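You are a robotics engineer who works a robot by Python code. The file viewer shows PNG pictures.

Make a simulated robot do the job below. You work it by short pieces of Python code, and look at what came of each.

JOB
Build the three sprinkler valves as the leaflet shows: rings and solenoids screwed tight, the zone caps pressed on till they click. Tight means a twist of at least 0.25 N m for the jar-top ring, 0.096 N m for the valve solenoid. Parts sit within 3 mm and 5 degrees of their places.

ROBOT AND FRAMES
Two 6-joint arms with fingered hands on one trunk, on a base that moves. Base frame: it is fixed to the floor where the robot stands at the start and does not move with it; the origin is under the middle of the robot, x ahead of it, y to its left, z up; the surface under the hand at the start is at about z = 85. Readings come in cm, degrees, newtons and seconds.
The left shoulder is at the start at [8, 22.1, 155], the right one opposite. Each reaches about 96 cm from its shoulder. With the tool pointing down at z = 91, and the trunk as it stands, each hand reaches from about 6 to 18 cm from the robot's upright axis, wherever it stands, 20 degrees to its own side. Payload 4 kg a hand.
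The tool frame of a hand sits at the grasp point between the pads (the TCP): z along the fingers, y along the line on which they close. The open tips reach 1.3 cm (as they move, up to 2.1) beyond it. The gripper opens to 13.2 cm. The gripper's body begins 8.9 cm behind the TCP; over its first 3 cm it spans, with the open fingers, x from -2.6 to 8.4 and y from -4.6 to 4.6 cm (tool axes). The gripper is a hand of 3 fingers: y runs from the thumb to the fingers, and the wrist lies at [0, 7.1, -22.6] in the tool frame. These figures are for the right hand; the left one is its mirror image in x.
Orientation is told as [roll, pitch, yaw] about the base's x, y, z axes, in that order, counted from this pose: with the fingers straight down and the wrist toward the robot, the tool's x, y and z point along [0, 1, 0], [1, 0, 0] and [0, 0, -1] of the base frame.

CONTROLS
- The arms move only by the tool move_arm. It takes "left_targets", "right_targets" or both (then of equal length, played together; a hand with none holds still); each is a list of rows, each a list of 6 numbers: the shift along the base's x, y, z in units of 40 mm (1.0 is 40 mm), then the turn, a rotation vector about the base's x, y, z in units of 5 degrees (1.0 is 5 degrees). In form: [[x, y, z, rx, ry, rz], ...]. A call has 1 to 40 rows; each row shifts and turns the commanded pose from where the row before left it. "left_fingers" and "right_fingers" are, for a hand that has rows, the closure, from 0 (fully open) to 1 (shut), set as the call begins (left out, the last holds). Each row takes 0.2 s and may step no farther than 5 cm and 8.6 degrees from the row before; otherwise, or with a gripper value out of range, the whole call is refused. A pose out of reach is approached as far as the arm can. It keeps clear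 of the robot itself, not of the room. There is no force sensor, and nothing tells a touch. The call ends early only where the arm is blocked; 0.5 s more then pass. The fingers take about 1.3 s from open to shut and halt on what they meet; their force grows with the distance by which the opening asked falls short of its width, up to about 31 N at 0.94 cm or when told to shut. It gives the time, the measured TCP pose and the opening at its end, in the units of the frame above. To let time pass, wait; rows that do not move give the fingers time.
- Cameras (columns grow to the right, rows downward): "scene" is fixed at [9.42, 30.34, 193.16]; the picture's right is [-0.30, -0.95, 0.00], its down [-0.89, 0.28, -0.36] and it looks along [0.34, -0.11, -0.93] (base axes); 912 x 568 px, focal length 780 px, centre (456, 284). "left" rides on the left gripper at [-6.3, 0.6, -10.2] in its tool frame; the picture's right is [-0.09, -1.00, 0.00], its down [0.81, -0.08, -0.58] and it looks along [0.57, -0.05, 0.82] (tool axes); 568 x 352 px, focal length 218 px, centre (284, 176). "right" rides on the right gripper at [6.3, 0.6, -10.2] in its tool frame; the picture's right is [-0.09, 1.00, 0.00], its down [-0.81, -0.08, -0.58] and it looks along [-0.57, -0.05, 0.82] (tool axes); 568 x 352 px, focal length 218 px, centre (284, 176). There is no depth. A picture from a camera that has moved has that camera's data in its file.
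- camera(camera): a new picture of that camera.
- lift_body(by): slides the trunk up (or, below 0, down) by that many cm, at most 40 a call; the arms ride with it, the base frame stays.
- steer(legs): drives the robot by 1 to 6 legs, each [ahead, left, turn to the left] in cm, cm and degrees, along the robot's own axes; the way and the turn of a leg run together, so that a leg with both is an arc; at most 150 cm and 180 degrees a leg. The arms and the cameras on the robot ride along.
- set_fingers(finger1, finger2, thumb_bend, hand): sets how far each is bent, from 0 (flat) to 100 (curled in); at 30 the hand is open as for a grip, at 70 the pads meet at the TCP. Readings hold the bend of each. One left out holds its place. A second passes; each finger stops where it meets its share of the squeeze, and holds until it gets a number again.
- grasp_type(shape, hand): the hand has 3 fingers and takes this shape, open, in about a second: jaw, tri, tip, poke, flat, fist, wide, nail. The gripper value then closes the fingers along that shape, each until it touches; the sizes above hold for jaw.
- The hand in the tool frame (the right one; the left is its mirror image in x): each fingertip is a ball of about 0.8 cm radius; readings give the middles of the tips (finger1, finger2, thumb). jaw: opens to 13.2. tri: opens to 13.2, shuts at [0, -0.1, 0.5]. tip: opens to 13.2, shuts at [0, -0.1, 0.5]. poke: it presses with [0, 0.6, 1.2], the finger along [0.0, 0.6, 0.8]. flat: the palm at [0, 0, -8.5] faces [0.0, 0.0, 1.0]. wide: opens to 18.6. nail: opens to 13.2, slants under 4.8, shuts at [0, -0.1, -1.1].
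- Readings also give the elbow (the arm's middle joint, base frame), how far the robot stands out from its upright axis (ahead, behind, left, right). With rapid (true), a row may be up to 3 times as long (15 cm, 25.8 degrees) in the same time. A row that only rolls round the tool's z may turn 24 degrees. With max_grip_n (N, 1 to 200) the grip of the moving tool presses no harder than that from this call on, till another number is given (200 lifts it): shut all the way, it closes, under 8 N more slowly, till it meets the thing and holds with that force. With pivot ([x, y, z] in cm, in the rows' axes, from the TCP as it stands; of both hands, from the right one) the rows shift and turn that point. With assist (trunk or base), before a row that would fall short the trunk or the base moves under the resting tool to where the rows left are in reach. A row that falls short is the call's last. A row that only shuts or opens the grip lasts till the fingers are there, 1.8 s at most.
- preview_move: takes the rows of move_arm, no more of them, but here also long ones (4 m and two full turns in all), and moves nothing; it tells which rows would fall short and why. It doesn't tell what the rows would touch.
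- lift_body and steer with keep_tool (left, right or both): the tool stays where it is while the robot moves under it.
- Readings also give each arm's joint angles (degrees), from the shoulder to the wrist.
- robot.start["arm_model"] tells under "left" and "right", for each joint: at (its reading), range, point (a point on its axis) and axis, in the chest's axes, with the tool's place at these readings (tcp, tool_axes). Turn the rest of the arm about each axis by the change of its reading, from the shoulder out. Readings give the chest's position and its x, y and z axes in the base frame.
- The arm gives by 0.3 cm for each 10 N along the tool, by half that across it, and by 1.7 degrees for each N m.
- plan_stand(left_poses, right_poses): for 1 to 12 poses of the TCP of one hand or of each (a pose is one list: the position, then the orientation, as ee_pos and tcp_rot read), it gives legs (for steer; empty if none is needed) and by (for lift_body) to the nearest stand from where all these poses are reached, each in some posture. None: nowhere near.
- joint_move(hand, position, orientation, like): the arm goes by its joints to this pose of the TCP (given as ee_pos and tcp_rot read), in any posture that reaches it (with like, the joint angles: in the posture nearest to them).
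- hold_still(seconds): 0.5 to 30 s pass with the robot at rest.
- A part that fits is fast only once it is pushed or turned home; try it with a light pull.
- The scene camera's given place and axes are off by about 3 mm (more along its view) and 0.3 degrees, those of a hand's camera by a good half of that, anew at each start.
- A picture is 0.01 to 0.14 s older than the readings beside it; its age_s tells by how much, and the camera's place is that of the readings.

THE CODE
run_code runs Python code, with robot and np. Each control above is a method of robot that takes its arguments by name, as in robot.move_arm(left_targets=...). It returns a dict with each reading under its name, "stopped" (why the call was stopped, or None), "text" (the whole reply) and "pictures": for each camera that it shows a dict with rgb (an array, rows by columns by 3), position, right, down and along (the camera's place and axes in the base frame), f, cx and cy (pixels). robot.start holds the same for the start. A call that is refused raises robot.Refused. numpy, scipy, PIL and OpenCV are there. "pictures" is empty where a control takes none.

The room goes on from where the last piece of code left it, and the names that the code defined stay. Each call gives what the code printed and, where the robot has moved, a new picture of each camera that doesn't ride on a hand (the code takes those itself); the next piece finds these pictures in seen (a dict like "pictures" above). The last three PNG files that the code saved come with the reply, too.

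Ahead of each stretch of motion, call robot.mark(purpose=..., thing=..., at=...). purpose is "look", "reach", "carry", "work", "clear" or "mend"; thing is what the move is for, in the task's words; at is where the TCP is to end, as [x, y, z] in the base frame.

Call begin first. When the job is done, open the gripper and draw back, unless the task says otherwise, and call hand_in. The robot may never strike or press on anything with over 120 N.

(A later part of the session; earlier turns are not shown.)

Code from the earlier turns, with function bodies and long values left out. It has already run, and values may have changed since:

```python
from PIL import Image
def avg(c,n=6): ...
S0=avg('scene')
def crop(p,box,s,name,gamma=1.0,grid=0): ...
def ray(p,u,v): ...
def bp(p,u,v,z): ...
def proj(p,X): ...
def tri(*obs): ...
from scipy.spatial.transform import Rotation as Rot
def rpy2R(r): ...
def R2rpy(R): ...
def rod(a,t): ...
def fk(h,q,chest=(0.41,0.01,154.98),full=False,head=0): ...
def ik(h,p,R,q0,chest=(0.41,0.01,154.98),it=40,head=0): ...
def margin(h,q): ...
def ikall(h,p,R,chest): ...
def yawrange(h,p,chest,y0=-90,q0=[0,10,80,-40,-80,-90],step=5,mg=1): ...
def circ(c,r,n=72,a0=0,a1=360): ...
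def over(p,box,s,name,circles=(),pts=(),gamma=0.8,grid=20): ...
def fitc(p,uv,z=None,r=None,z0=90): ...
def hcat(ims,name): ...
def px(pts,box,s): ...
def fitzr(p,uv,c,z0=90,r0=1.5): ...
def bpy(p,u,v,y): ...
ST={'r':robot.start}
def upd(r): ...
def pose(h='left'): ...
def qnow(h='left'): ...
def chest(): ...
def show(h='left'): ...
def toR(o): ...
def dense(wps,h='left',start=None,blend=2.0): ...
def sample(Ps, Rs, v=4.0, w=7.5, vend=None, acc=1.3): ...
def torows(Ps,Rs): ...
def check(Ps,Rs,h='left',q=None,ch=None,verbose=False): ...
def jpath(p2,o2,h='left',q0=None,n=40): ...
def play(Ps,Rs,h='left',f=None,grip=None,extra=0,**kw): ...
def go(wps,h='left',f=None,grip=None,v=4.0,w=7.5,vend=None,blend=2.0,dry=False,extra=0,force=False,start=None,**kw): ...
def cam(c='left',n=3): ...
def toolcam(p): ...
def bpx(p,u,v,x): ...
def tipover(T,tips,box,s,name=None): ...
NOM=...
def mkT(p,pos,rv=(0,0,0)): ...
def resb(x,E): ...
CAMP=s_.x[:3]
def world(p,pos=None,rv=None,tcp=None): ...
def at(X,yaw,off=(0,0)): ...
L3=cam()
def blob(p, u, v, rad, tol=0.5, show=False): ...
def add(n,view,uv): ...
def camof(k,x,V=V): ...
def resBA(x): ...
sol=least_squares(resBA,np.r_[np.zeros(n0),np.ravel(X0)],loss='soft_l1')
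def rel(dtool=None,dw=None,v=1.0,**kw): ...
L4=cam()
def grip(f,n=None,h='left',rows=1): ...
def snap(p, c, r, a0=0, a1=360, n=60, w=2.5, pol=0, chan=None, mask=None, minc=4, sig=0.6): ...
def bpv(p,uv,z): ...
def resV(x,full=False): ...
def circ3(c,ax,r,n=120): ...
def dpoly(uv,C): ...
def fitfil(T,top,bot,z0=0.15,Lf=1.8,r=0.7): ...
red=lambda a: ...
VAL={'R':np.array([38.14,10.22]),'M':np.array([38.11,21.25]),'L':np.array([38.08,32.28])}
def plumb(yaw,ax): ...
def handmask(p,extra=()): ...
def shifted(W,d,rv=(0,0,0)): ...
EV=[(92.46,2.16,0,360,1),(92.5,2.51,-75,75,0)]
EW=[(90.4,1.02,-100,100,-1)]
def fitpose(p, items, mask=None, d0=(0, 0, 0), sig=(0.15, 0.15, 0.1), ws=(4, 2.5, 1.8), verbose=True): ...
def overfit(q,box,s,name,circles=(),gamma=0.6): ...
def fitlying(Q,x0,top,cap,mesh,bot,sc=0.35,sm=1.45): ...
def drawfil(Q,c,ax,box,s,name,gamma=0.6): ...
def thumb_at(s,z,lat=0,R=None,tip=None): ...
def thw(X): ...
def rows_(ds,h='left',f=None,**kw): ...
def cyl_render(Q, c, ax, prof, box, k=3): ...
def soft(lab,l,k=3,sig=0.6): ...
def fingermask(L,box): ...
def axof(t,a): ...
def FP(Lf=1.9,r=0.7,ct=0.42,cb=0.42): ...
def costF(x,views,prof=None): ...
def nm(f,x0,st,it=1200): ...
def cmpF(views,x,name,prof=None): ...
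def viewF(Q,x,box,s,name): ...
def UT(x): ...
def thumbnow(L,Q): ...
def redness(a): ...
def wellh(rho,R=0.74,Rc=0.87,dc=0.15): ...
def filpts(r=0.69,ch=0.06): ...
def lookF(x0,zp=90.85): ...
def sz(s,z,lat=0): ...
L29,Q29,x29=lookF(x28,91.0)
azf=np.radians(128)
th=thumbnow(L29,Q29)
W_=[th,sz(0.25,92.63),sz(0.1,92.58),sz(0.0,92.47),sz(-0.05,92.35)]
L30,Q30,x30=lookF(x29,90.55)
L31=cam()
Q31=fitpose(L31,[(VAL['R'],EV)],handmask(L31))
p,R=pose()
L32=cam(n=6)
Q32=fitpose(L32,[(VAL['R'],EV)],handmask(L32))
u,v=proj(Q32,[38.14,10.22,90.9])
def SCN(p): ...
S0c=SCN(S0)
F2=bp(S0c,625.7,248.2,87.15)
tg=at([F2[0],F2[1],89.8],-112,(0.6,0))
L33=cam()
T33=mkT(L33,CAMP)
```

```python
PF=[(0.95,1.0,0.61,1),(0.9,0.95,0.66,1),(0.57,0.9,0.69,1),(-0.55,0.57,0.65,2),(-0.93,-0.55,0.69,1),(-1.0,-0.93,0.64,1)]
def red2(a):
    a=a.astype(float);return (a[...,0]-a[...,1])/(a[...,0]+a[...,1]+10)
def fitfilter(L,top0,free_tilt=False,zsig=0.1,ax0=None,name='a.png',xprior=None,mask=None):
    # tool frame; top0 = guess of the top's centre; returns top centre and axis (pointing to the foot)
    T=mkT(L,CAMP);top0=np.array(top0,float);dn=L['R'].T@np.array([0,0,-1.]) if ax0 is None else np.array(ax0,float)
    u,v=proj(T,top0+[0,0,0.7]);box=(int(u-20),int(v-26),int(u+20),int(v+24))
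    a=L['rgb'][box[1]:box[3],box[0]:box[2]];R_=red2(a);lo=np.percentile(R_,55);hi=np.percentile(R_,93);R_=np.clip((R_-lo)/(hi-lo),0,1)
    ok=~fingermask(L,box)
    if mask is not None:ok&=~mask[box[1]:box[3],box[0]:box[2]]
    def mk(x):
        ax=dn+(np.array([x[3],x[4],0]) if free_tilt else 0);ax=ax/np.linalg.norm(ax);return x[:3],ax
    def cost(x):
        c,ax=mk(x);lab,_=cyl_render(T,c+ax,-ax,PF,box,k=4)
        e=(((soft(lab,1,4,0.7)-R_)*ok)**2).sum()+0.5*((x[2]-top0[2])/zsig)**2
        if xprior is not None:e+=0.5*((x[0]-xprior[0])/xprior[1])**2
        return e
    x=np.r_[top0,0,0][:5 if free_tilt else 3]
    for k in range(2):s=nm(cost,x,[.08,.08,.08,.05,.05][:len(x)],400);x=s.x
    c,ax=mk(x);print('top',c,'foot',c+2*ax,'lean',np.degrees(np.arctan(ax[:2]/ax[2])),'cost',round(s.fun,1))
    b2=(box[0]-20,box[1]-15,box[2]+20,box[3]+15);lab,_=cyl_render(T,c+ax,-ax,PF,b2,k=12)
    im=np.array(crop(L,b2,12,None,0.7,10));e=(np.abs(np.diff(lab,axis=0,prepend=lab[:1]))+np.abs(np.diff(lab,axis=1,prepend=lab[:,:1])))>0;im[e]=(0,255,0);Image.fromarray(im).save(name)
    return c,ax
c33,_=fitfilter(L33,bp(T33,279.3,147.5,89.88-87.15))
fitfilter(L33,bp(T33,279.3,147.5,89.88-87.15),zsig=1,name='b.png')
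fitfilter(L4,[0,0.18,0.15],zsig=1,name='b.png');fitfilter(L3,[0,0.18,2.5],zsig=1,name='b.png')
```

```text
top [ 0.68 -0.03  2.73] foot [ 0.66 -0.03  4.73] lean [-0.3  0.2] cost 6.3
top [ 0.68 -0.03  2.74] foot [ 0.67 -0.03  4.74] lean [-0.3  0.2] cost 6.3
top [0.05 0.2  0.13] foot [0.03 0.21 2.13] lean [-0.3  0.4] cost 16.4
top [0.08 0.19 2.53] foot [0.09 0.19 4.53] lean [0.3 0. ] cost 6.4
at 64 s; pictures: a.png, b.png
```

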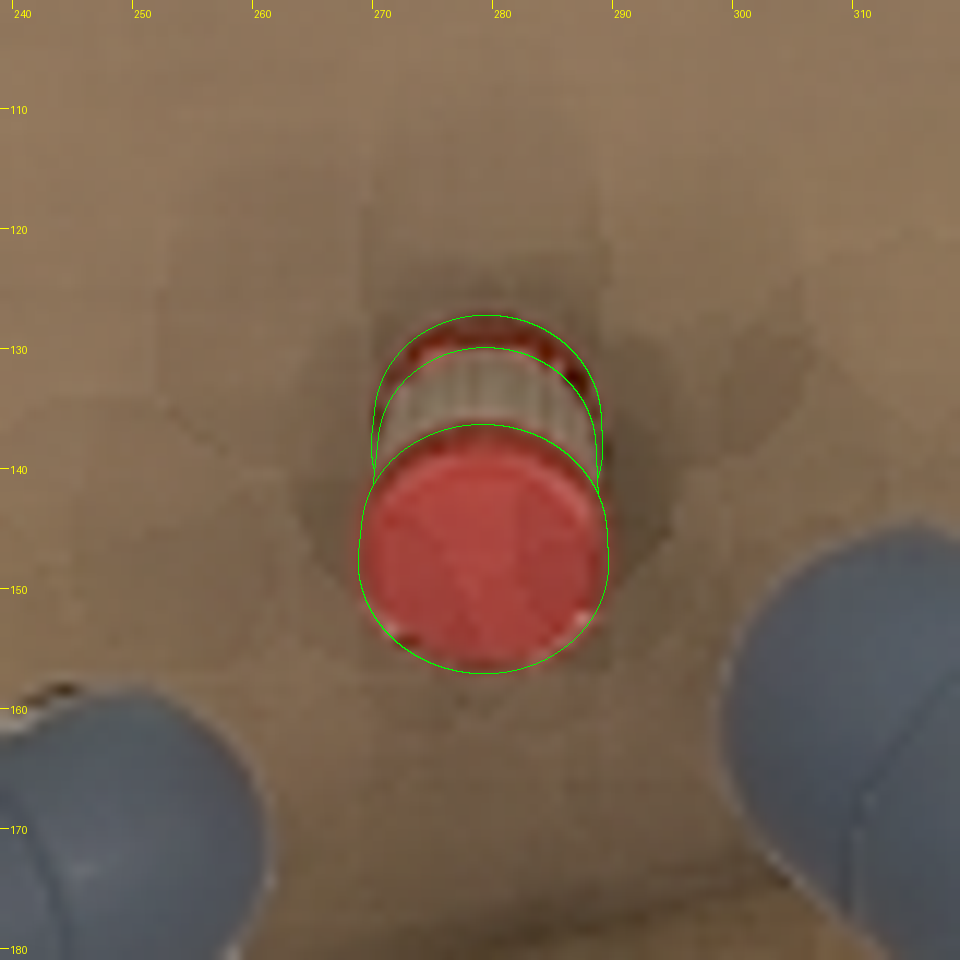

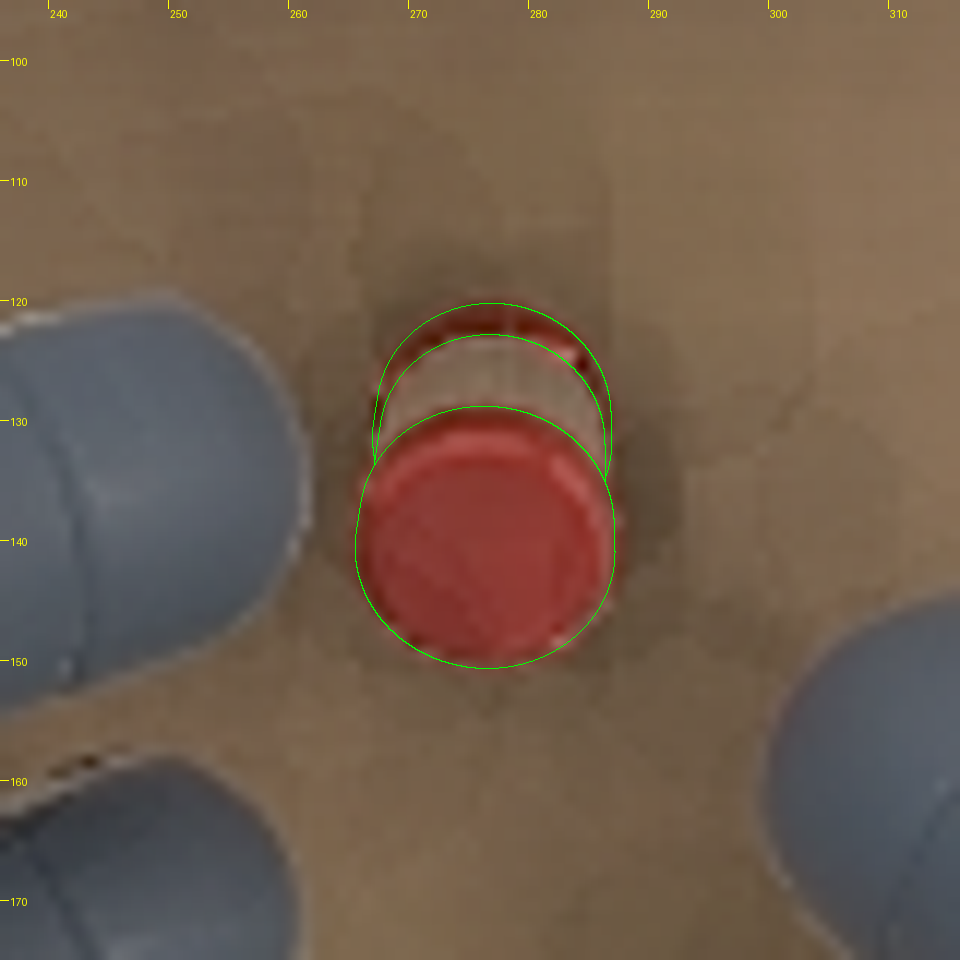

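```python
def bring(ctool,ctarget,Rnew,v=1.0,via=None,**kw):
    # move so that the point now at ctool (tool frame) comes to ctarget (tool frame) with the hand at Rnew
    p,R=pose();X=p+R@np.array(ctool,float);tg=X-Rnew@np.array(ctarget,float)
    w=[(tg+[0,0,via],Rnew)] if via else []
    return go(w+[(tg,Rnew)],v=v,blend=0.5,**kw)
Rg=plumb(-112,[0,-0.052,1])
bring(c33,[0.6,-0.1,0.2],Rg,via=1.3,w=3);show()
L34=cam();c34,_=fitfilter(L34,[0.6,-0.1,0.2],zsig=0.15)
tipover(mkT(L34,CAMP),[[1.2,1.73,0.53],[0,-1.95,0.42]],(220,110,340,200),11,'b.png')
```

```text
t 65.0 stop None pos [46.05, -7.32, 87.33] rot [0.0, -3.1, -112.2] w 5.41 
  tips [[-1.19, 4.94, 0.5], [1.21, 1.83, 0.52], [0.06, -1.93, 0.5]] bend [45.0, 64.0, 63.0] 
  q [-44.4, 24.2, 0.0, 46.1, -33.9, -86.7, -60.8] chest [0.53, -0.06, 158.21]
top [ 0.72 -0.06  0.29] foot [ 0.72 -0.16  2.29] lean [-0.  -3.1] cost 8.6
at 65 s; pictures: scene, a.png, b.png
```

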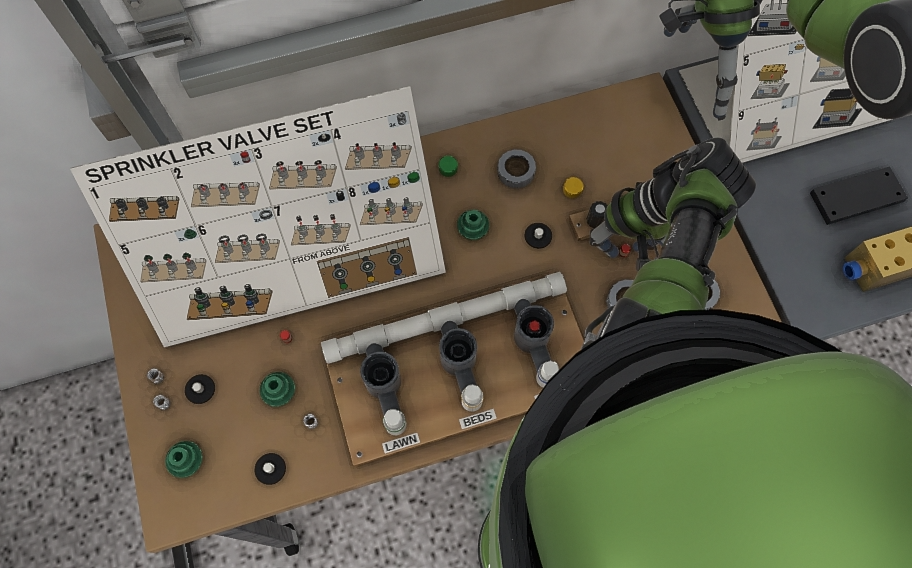

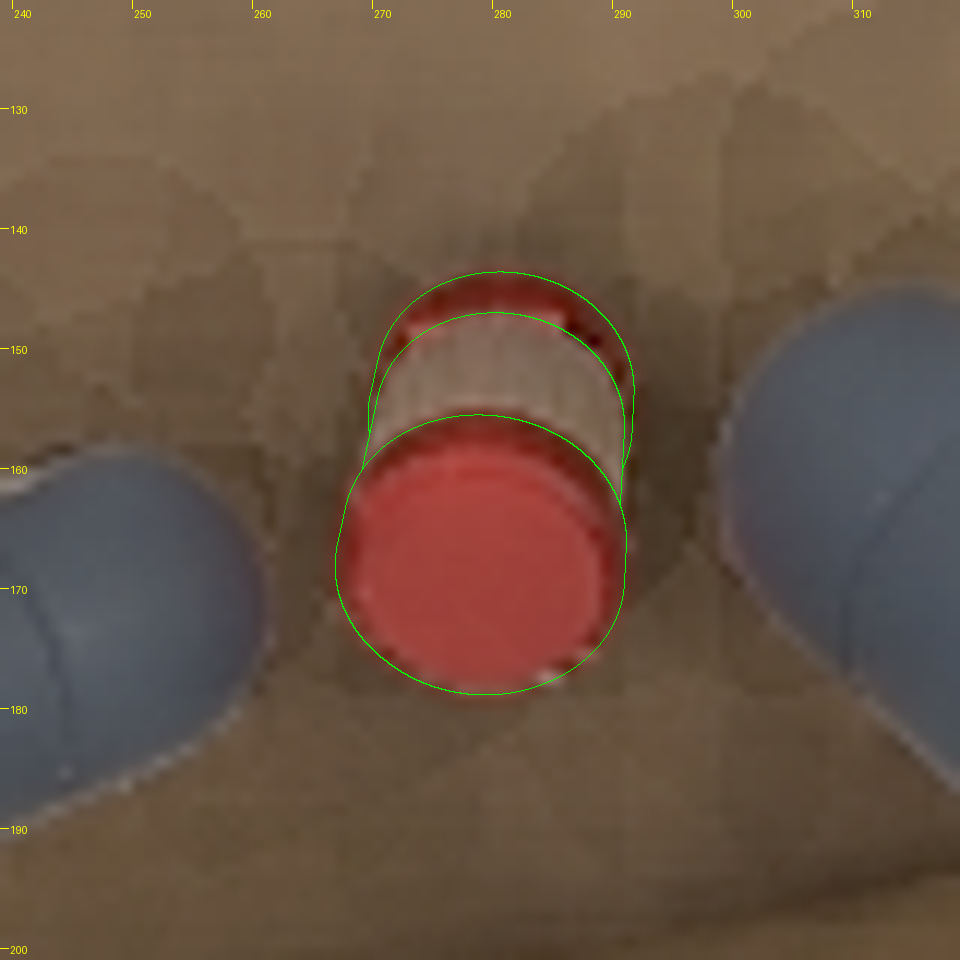

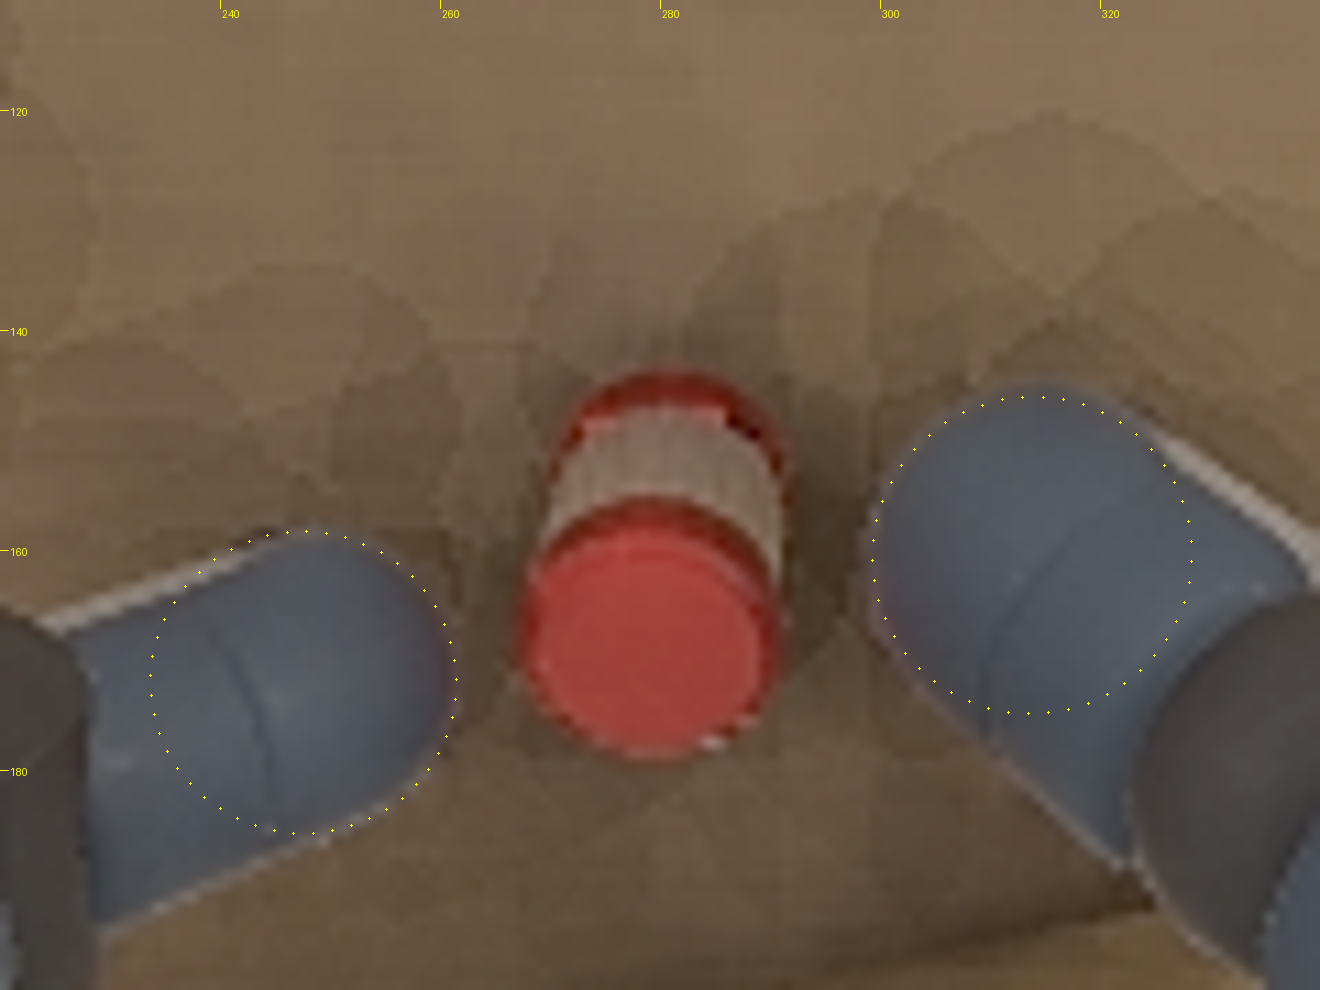

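```python
def nudge(dtool):
    p,R=pose();return rows_([R@np.array(dtool,float)])
nudge([0.12,0.03,0.11]);show()
L35=cam();c35,_=fitfilter(L35,[0.6,-0.1,0.2],zsig=0.15)
```

```text
t 65.6 stop None pos [46.07, -7.48, 87.38] rot [0.0, -3.1, -112.2] w 5.41 
  tips [[-1.19, 4.94, 0.5], [1.21, 1.83, 0.52], [0.06, -1.93, 0.5]] bend [45.0, 64.0, 63.0] 
  q [-44.5, 24.5, 0.0, 45.3, -33.9, -86.4, -60.5] chest [0.54, -0.07, 158.21]
top [ 0.69 -0.15  0.21] foot [ 0.69 -0.26  2.21] lean [-0.  -3.1] cost 9.7
at 66 s; pictures: scene, a.png
```

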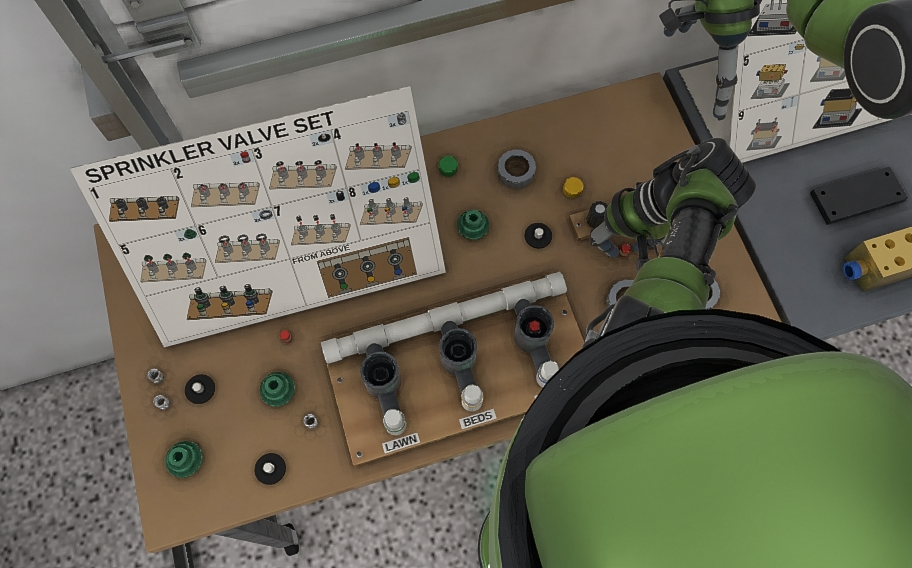

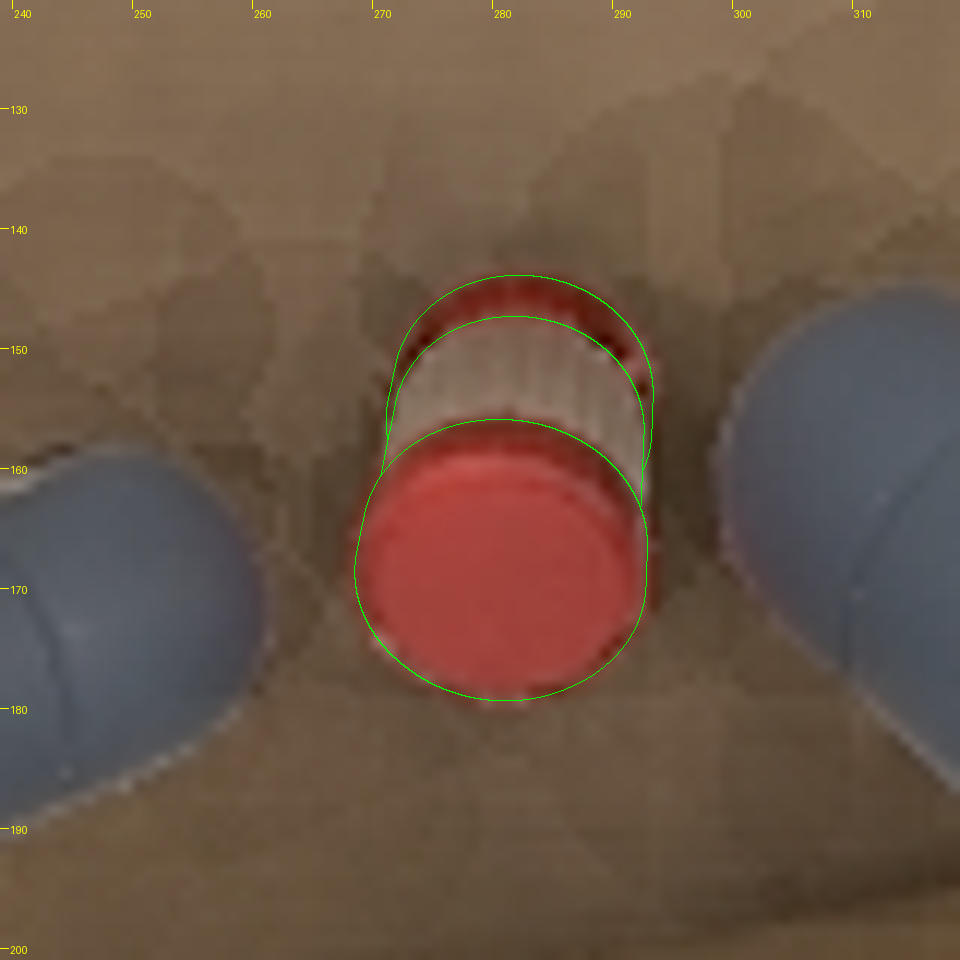

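```python
upd(robot.set_fingers(finger2=68.7,thumb_bend=68.7,hand='left'));show()
L36=cam();c36,a36=fitfilter(L36,c35,free_tilt=True,zsig=0.04)
```

```text
t 67.0 stop None pos [46.12, -7.46, 87.4] rot [0.0, -3.1, -112.3] w 4.75 
  tips [[-1.19, 4.94, 0.5], [1.27, 1.14, 0.59], [-0.03, -1.28, 0.42]] bend [45.0, 68.0, 68.0] 
  q [-44.4, 24.5, 0.0, 45.3, -33.9, -86.3, -60.5] chest [0.54, -0.07, 158.21]
top [ 0.67 -0.08  0.23] foot [ 0.66 -0.22  2.23] lean [-0.3  -3.87] cost 20.5
at 67 s; pictures: scene, a.png
```

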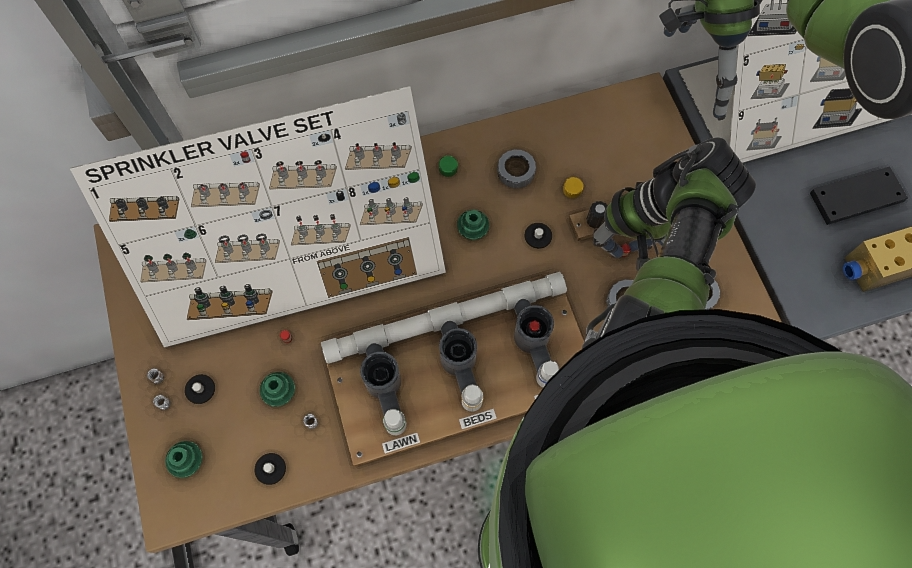

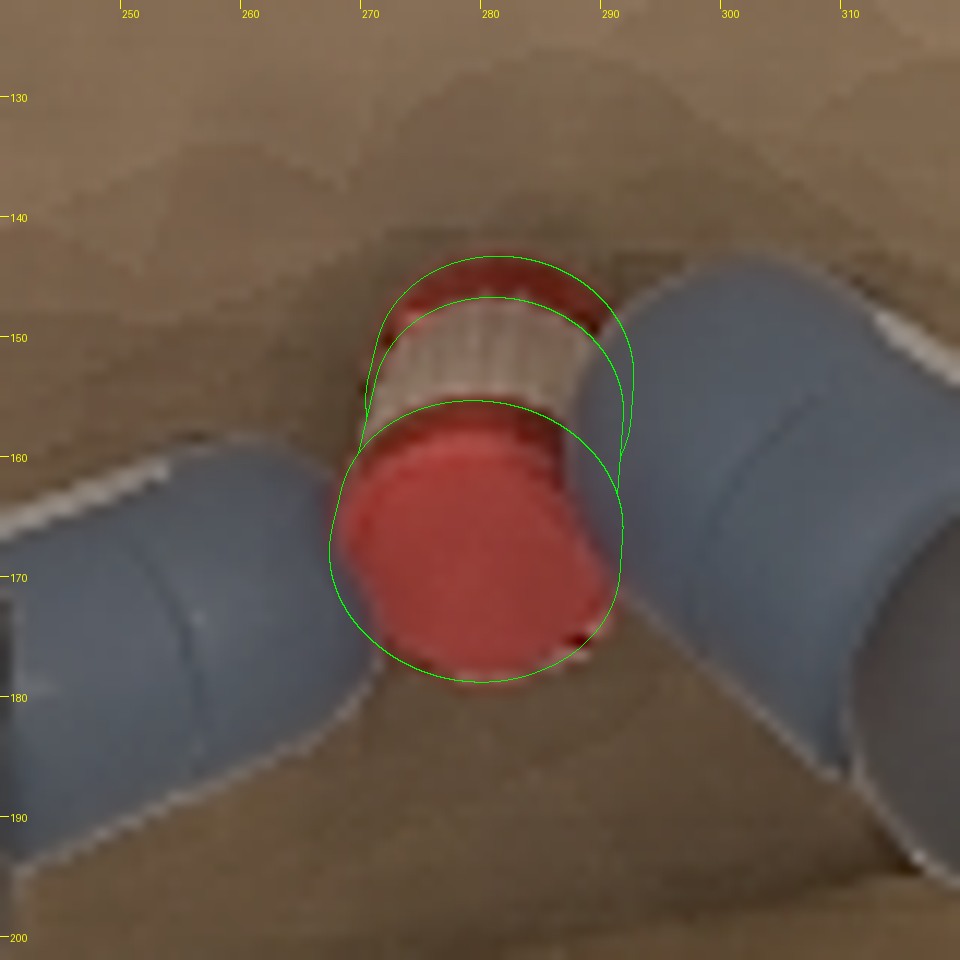

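```python
robot.mark(purpose='carry',thing='filter screen',at=[37.6,21.4,93.6])
rows_([(0,0,0.3),(0,0,0.6),(0,0,0.7),(0,0,0.4)]);show()
L37=cam();c37,a37=fitfilter(L37,c36,free_tilt=True,zsig=0.04)
```

```text
t 68.1 stop None pos [46.17, -7.45, 89.29] rot [0.0, -3.1, -112.3] w 4.75 
  tips [[-1.19, 4.94, 0.5], [1.27, 1.14, 0.59], [-0.03, -1.28, 0.42]] bend [45.0, 68.0, 68.0] 
  q [-44.3, 22.6, 0.0, 51.9, -33.9, -90.2, -63.2] chest [0.54, -0.06, 158.21]
top [ 0.69 -0.08  0.25] foot [ 0.67 -0.26  2.24] lean [-0.79 -5.34] cost 19.7
at 68 s; pictures: scene, a.png
```

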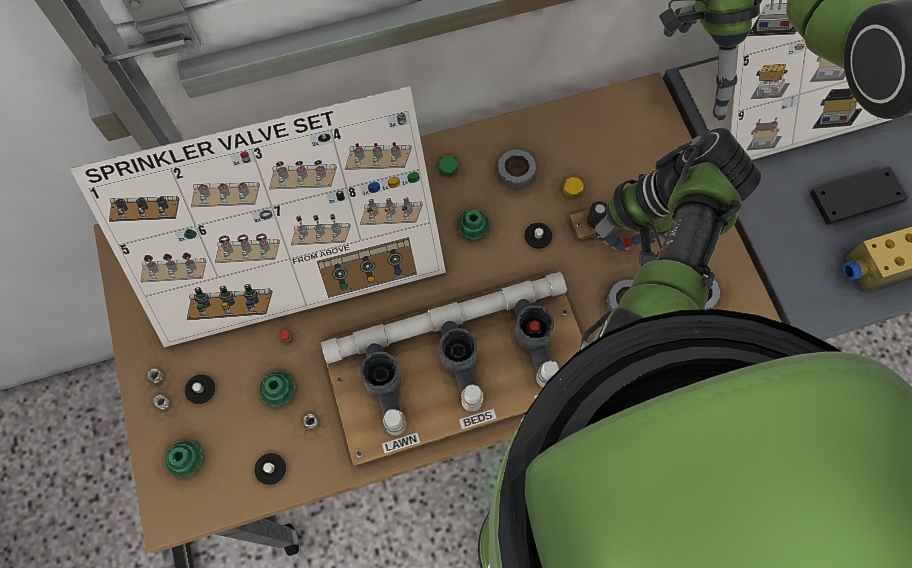

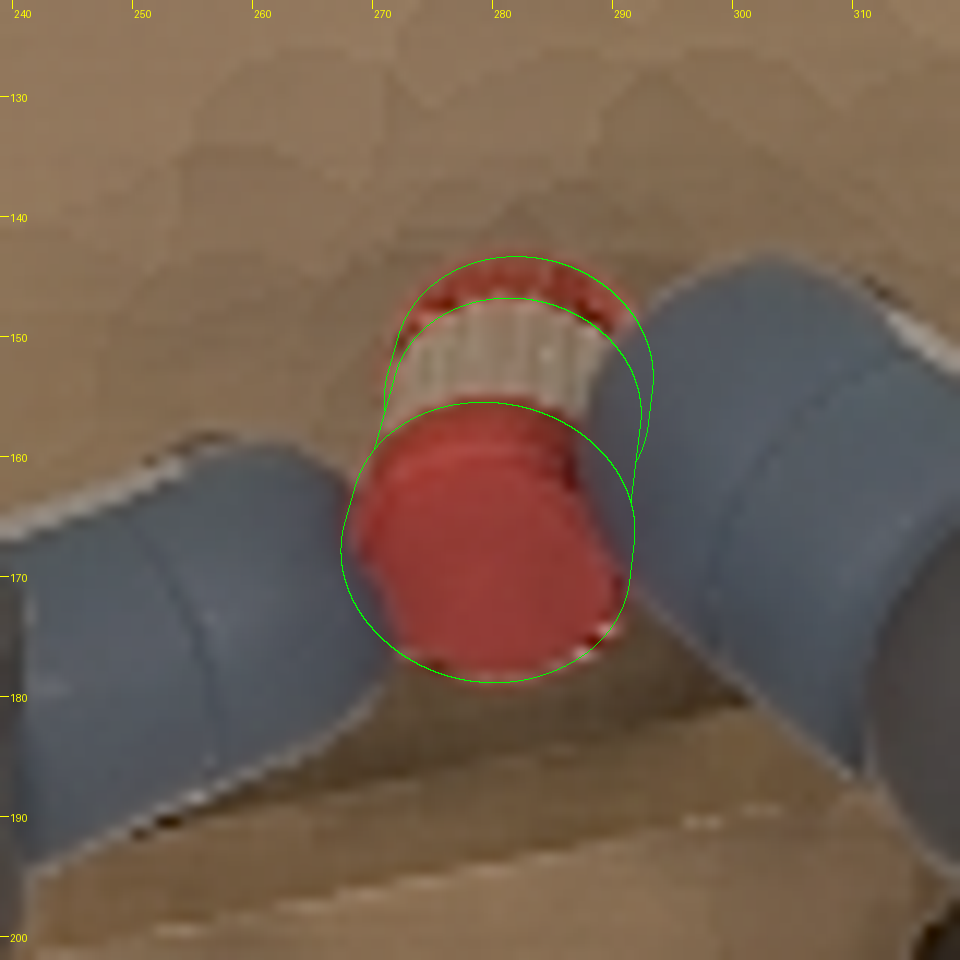

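```python
ZO=0.13
Rf=plumb(-100,a37);p,R=pose()
tg=np.r_[VAL['M'],95.4+ZO]-Rf@c37
go([(p+[0,0.5,4],R),(p+[-2,5,8.0],plumb(-112,a37)),(tg+[0.5,-2,1.6],Rf),(tg,Rf)],v=3.0);show()
def measure_fil(c,V_):
    L=cam(n=5);c2,a2=fitfilter(L,c,free_tilt=True,zsig=0.04)
    m=handmask(L,[(c2+a2*t,0.72) for t in(0,0.7,1.4,1.8)])
    Q=fitpose(L,[(VAL[V_],EV+EW)],m)
    print('top',Q['tcp']+Q['R']@c2-np.r_[VAL[V_],0],'foot',Q['tcp']+Q['R']@(c2+2*a2)-np.r_[VAL[V_],0])
    overfit(Q,(215,85,345,200),11,'b.png');return L,Q,c2,a2
L38,Q38,c38,a38=measure_fil(c37,'M')
```

```text
t 71.5 stop None pos [37.43, 21.35, 95.77] rot [0.6, -5.2, -99.8] w 4.75 
  tips [[-1.19, 4.94, 0.5], [1.27, 1.14, 0.59], [-0.03, -1.28, 0.42]] bend [45.0, 68.0, 68.0] 
  q [-11.2, -14.6, 0.0, 107.6, -34.8, -92.6, -90.1] chest [0.44, 0.0, 158.23]
top [ 0.68 -0.11  0.25] foot [ 0.57 -0.22  2.24] lean [-3.02 -2.98] cost 18.3
offset [-0.    0.03 -0.1 ] rot [-0.04  0.04  0.  ] n [30, 4, 17] rms px 0.41
top [-0.    0.09 95.42] foot [-0.1   0.03 93.43]
at 71 s; pictures: scene, a.png, b.png
```

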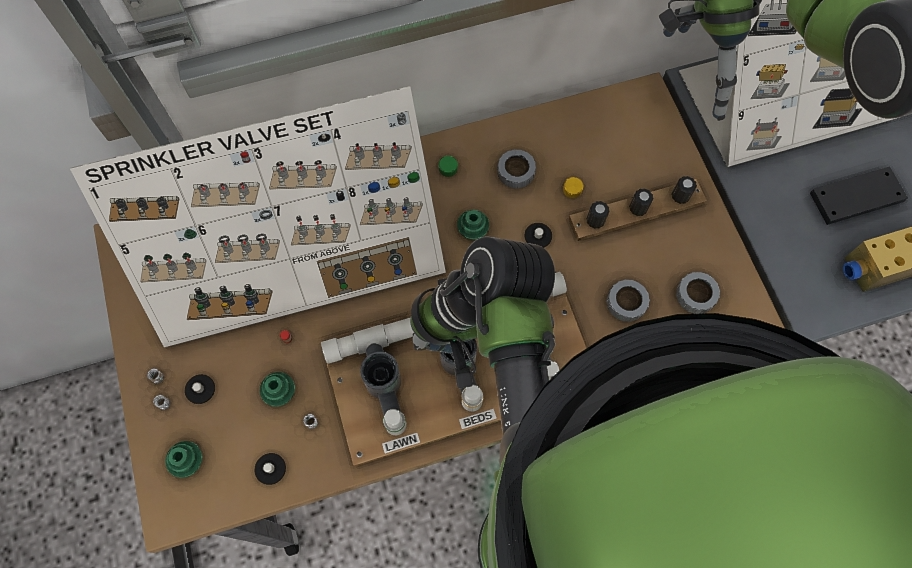

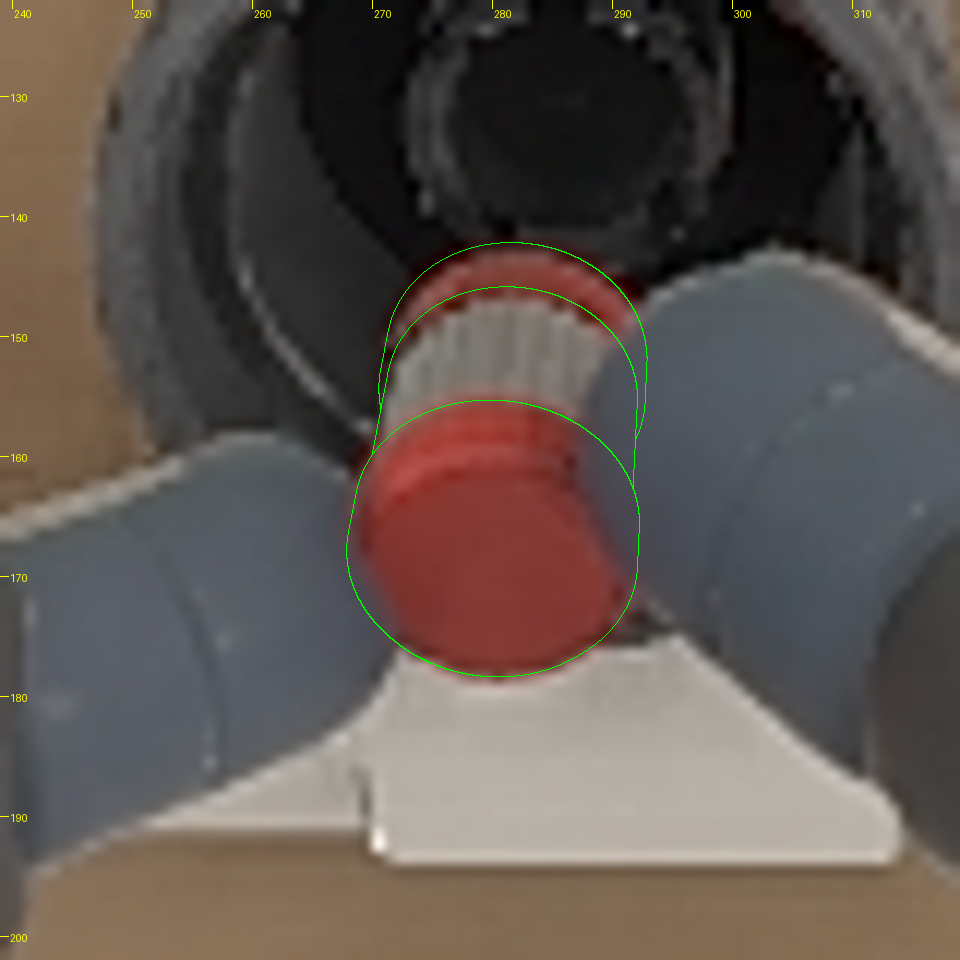

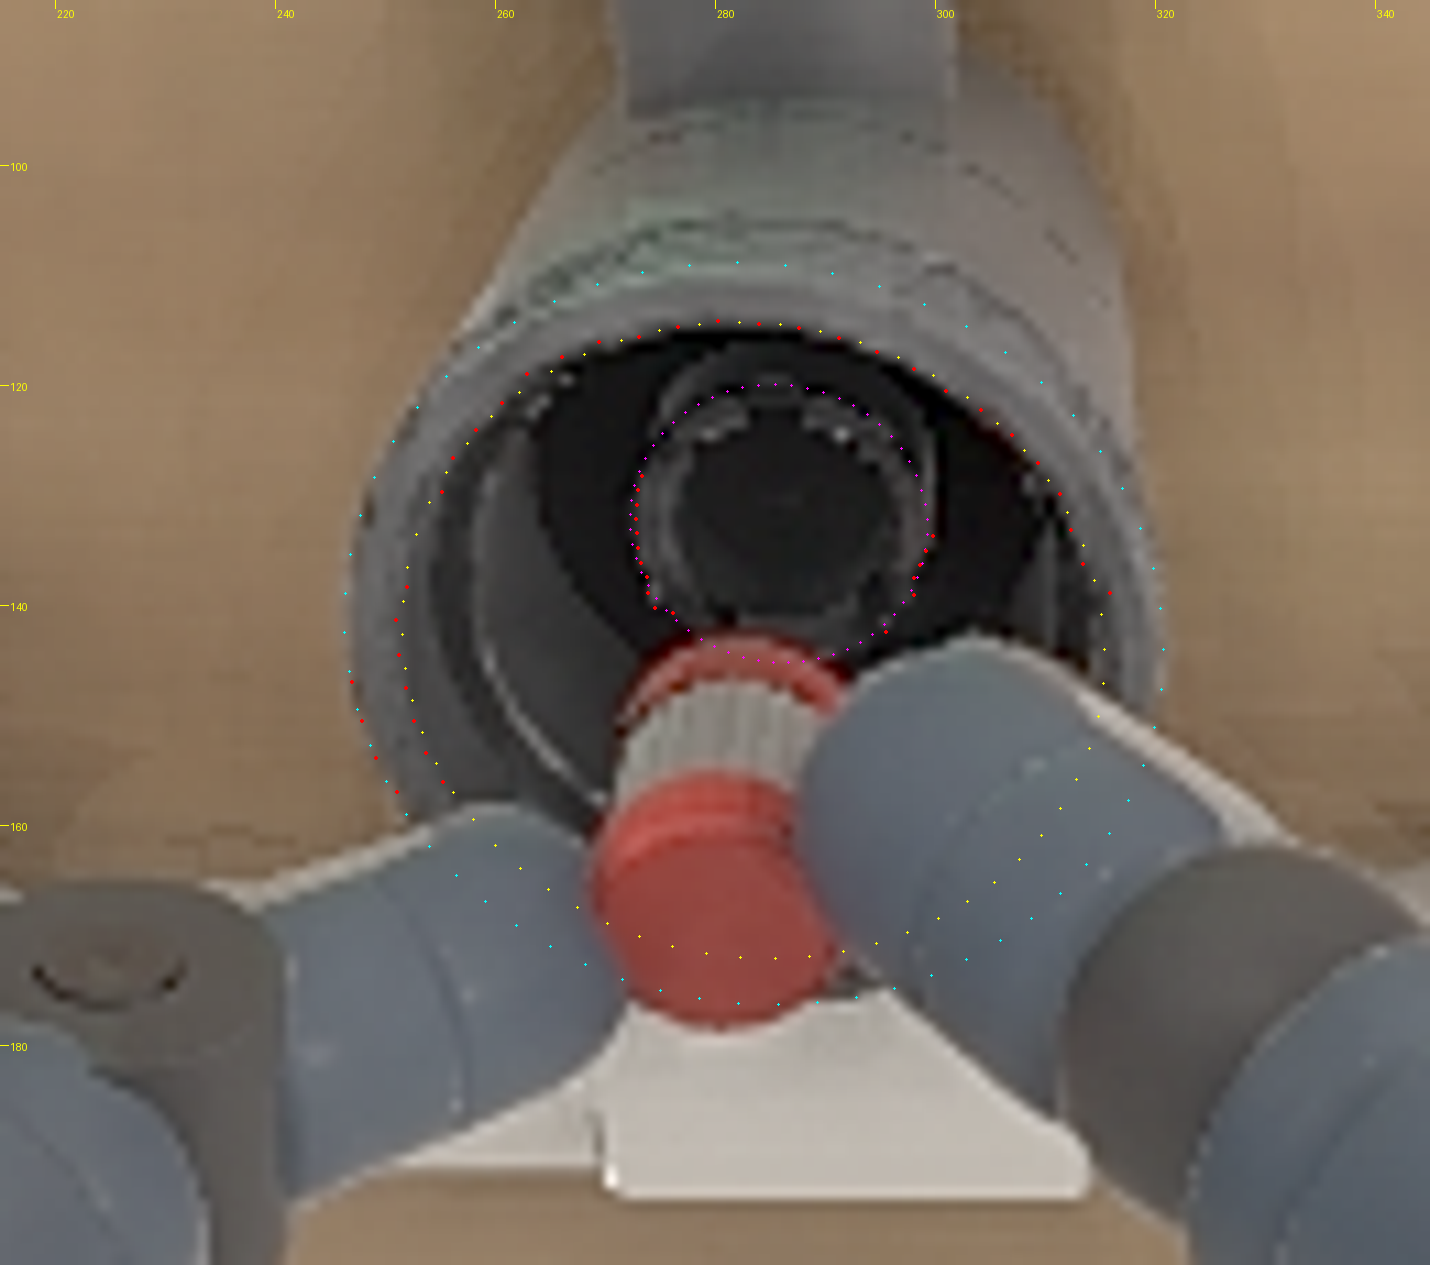

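```python
cF=np.array([0.69,-0.09,0.25]);aF_=np.array([-0.03,-0.08,1]);aF_/=np.linalg.norm(aF_)
def filpos(Q,V_,c,a):return Q['tcp']+Q['R']@c-np.r_[VAL[V_],0],Q['tcp']+Q['R']@(c+2*a)-np.r_[VAL[V_],0]
t_,f_=filpos(Q38,'M',cF,aF_);m_=(t_+f_)/2;print(t_,f_)
d=np.array([-m_[0],-m_[1],93.4-t_[2]])
rows_([d*[0.6,0.6,0.2],d*[0.4,0.4,0.35],d*[0,0,0.25],d*[0,0,0.13],d*[0,0,0.07]]);show()
def red2(a):
    a=a.astype(float);return (a[...,0]-a[...,1])/(a[...,0]+a[...,1]+80)
L39,Q39,c39,a39=measure_fil(cF,'M');print(filpos(Q39,'M',cF,aF_))
```

```text
[ 0.01  0.07 95.42] [-0.04  0.05 93.42]
t 72.9 stop None pos [37.48, 21.32, 93.82] rot [0.7, -5.1, -99.8] w 4.75 
  tips [[-1.19, 4.94, 0.5], [1.27, 1.14, 0.59], [-0.03, -1.28, 0.42]] bend [45.0, 68.0, 68.0] 
  q [-11.5, -14.2, 0.0, 103.9, -34.8, -90.2, -87.9] chest [0.45, -0.01, 158.23]
top [ 0.68 -0.12  0.24] foot [ 0.66 -0.27  2.23] lean [-0.67 -4.43] cost 11.6
offset [ 0.08 -0.12 -0.16] rot [-0.01  0.02 -0.01] n [31, 11, 1] rms px 0.43
top [ 0.14 -0.08 93.42] foot [ 0.13 -0.1  91.42]
(array([ 0.14, -0.1 , 93.41]), array([ 0.1 , -0.12, 91.41]))
at 73 s; pictures: scene, a.png, b.png
```

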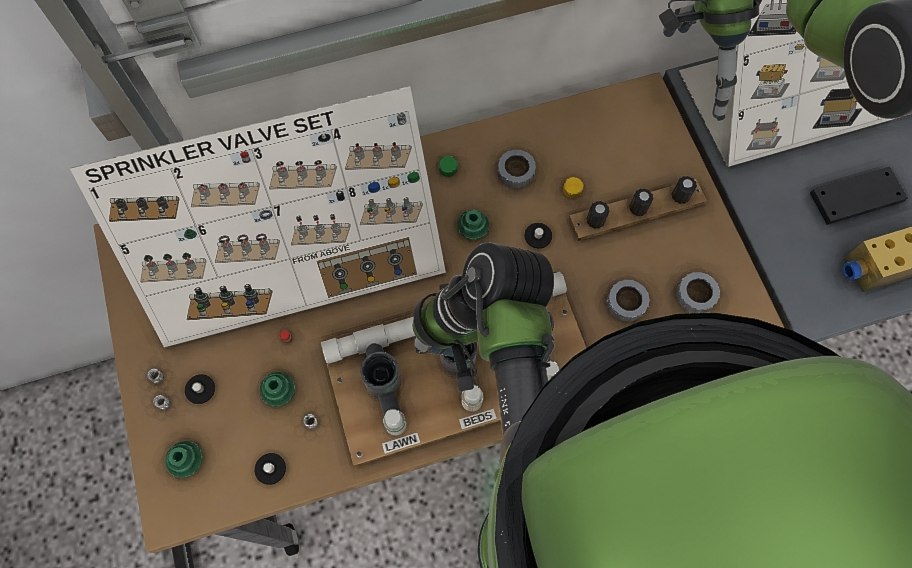

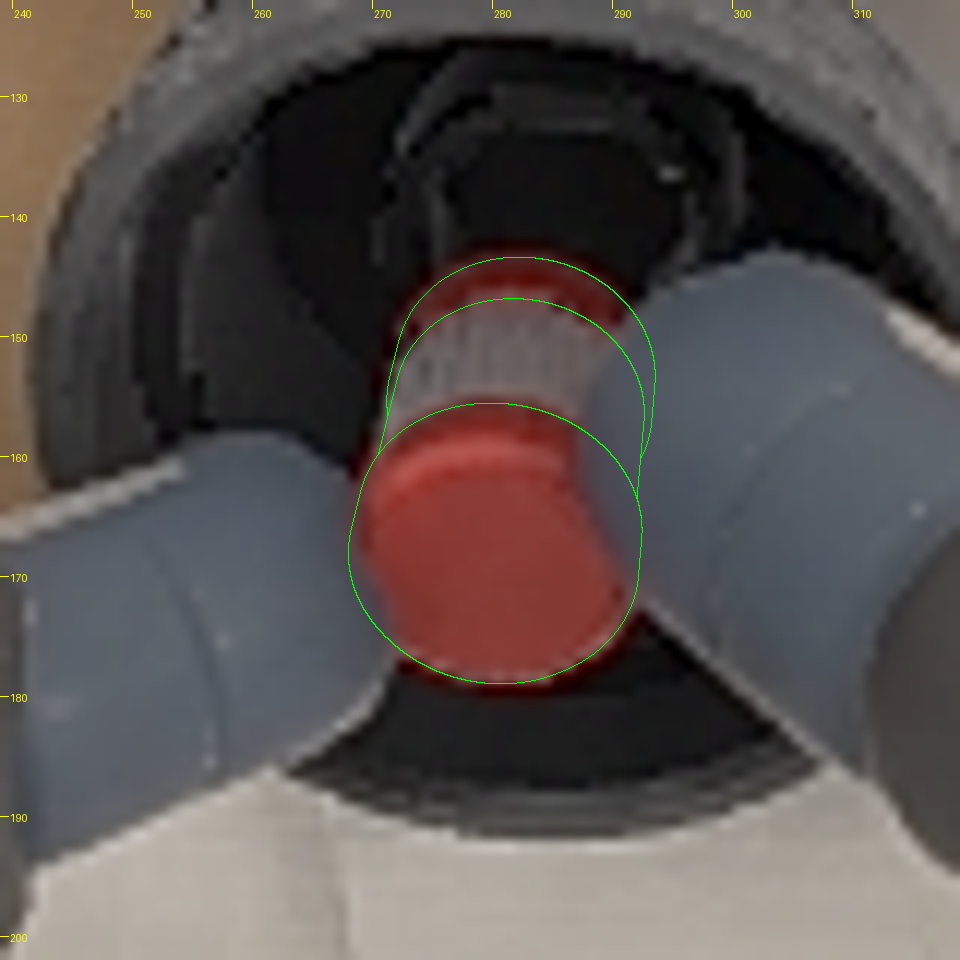

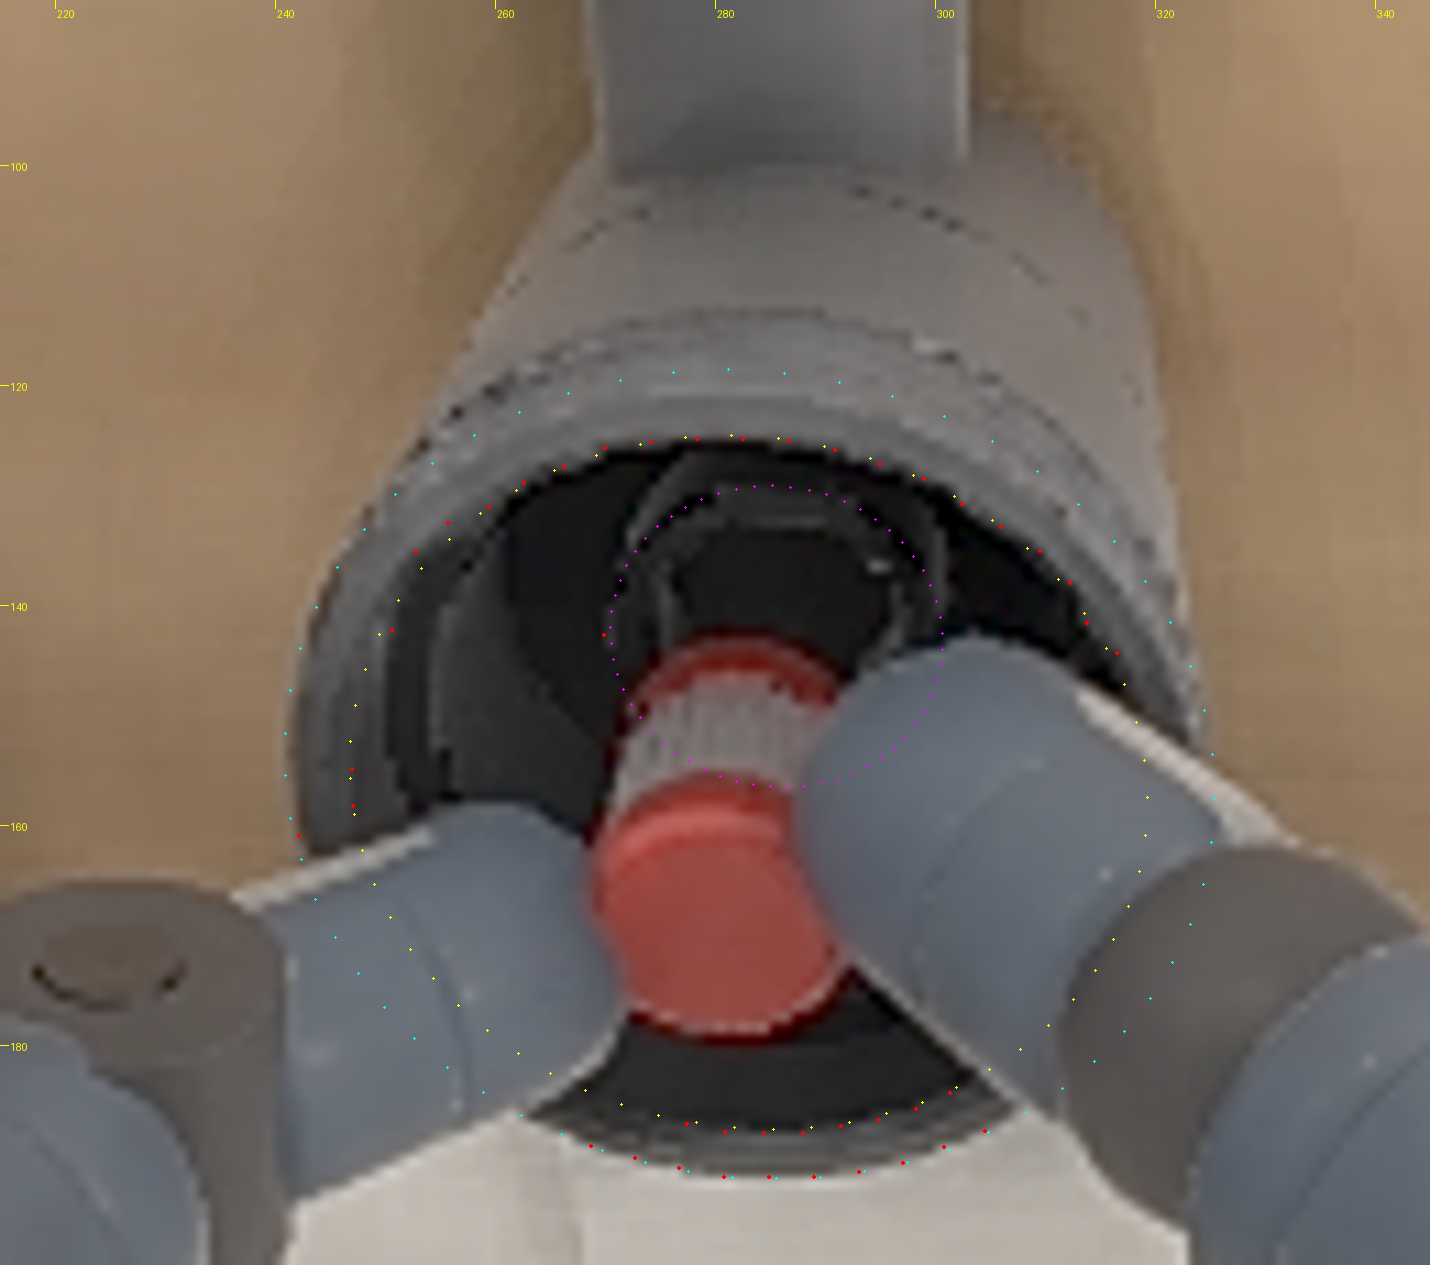

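```python
rows_([(-0.12,0.09,0)]);show()
L40,Q40,c40,a40=measure_fil(cF,'M')
```

```text
t 73.4 stop None pos [37.44, 21.26, 93.79] rot [0.6, -5.1, -99.8] w 4.75 
  tips [[-1.19, 4.94, 0.5], [1.27, 1.14, 0.59], [-0.03, -1.28, 0.42]] bend [45.0, 68.0, 68.0] 
  q [-11.4, -14.3, 0.0, 103.9, -34.8, -90.0, -88.0] chest [0.44, 0.0, 158.23]
top [ 0.7  -0.1   0.24] foot [ 0.65 -0.3   2.23] lean [-1.44 -5.73] cost 12.7
offset [ 0.03 -0.03 -0.15] rot [ 0.01  0.05 -0.  ] n [29, 11, 1] rms px 0.49
top [ 0.05 -0.06 93.39] foot [ 0.03 -0.03 91.39]
at 73 s; pictures: scene, a.png, b.png
```

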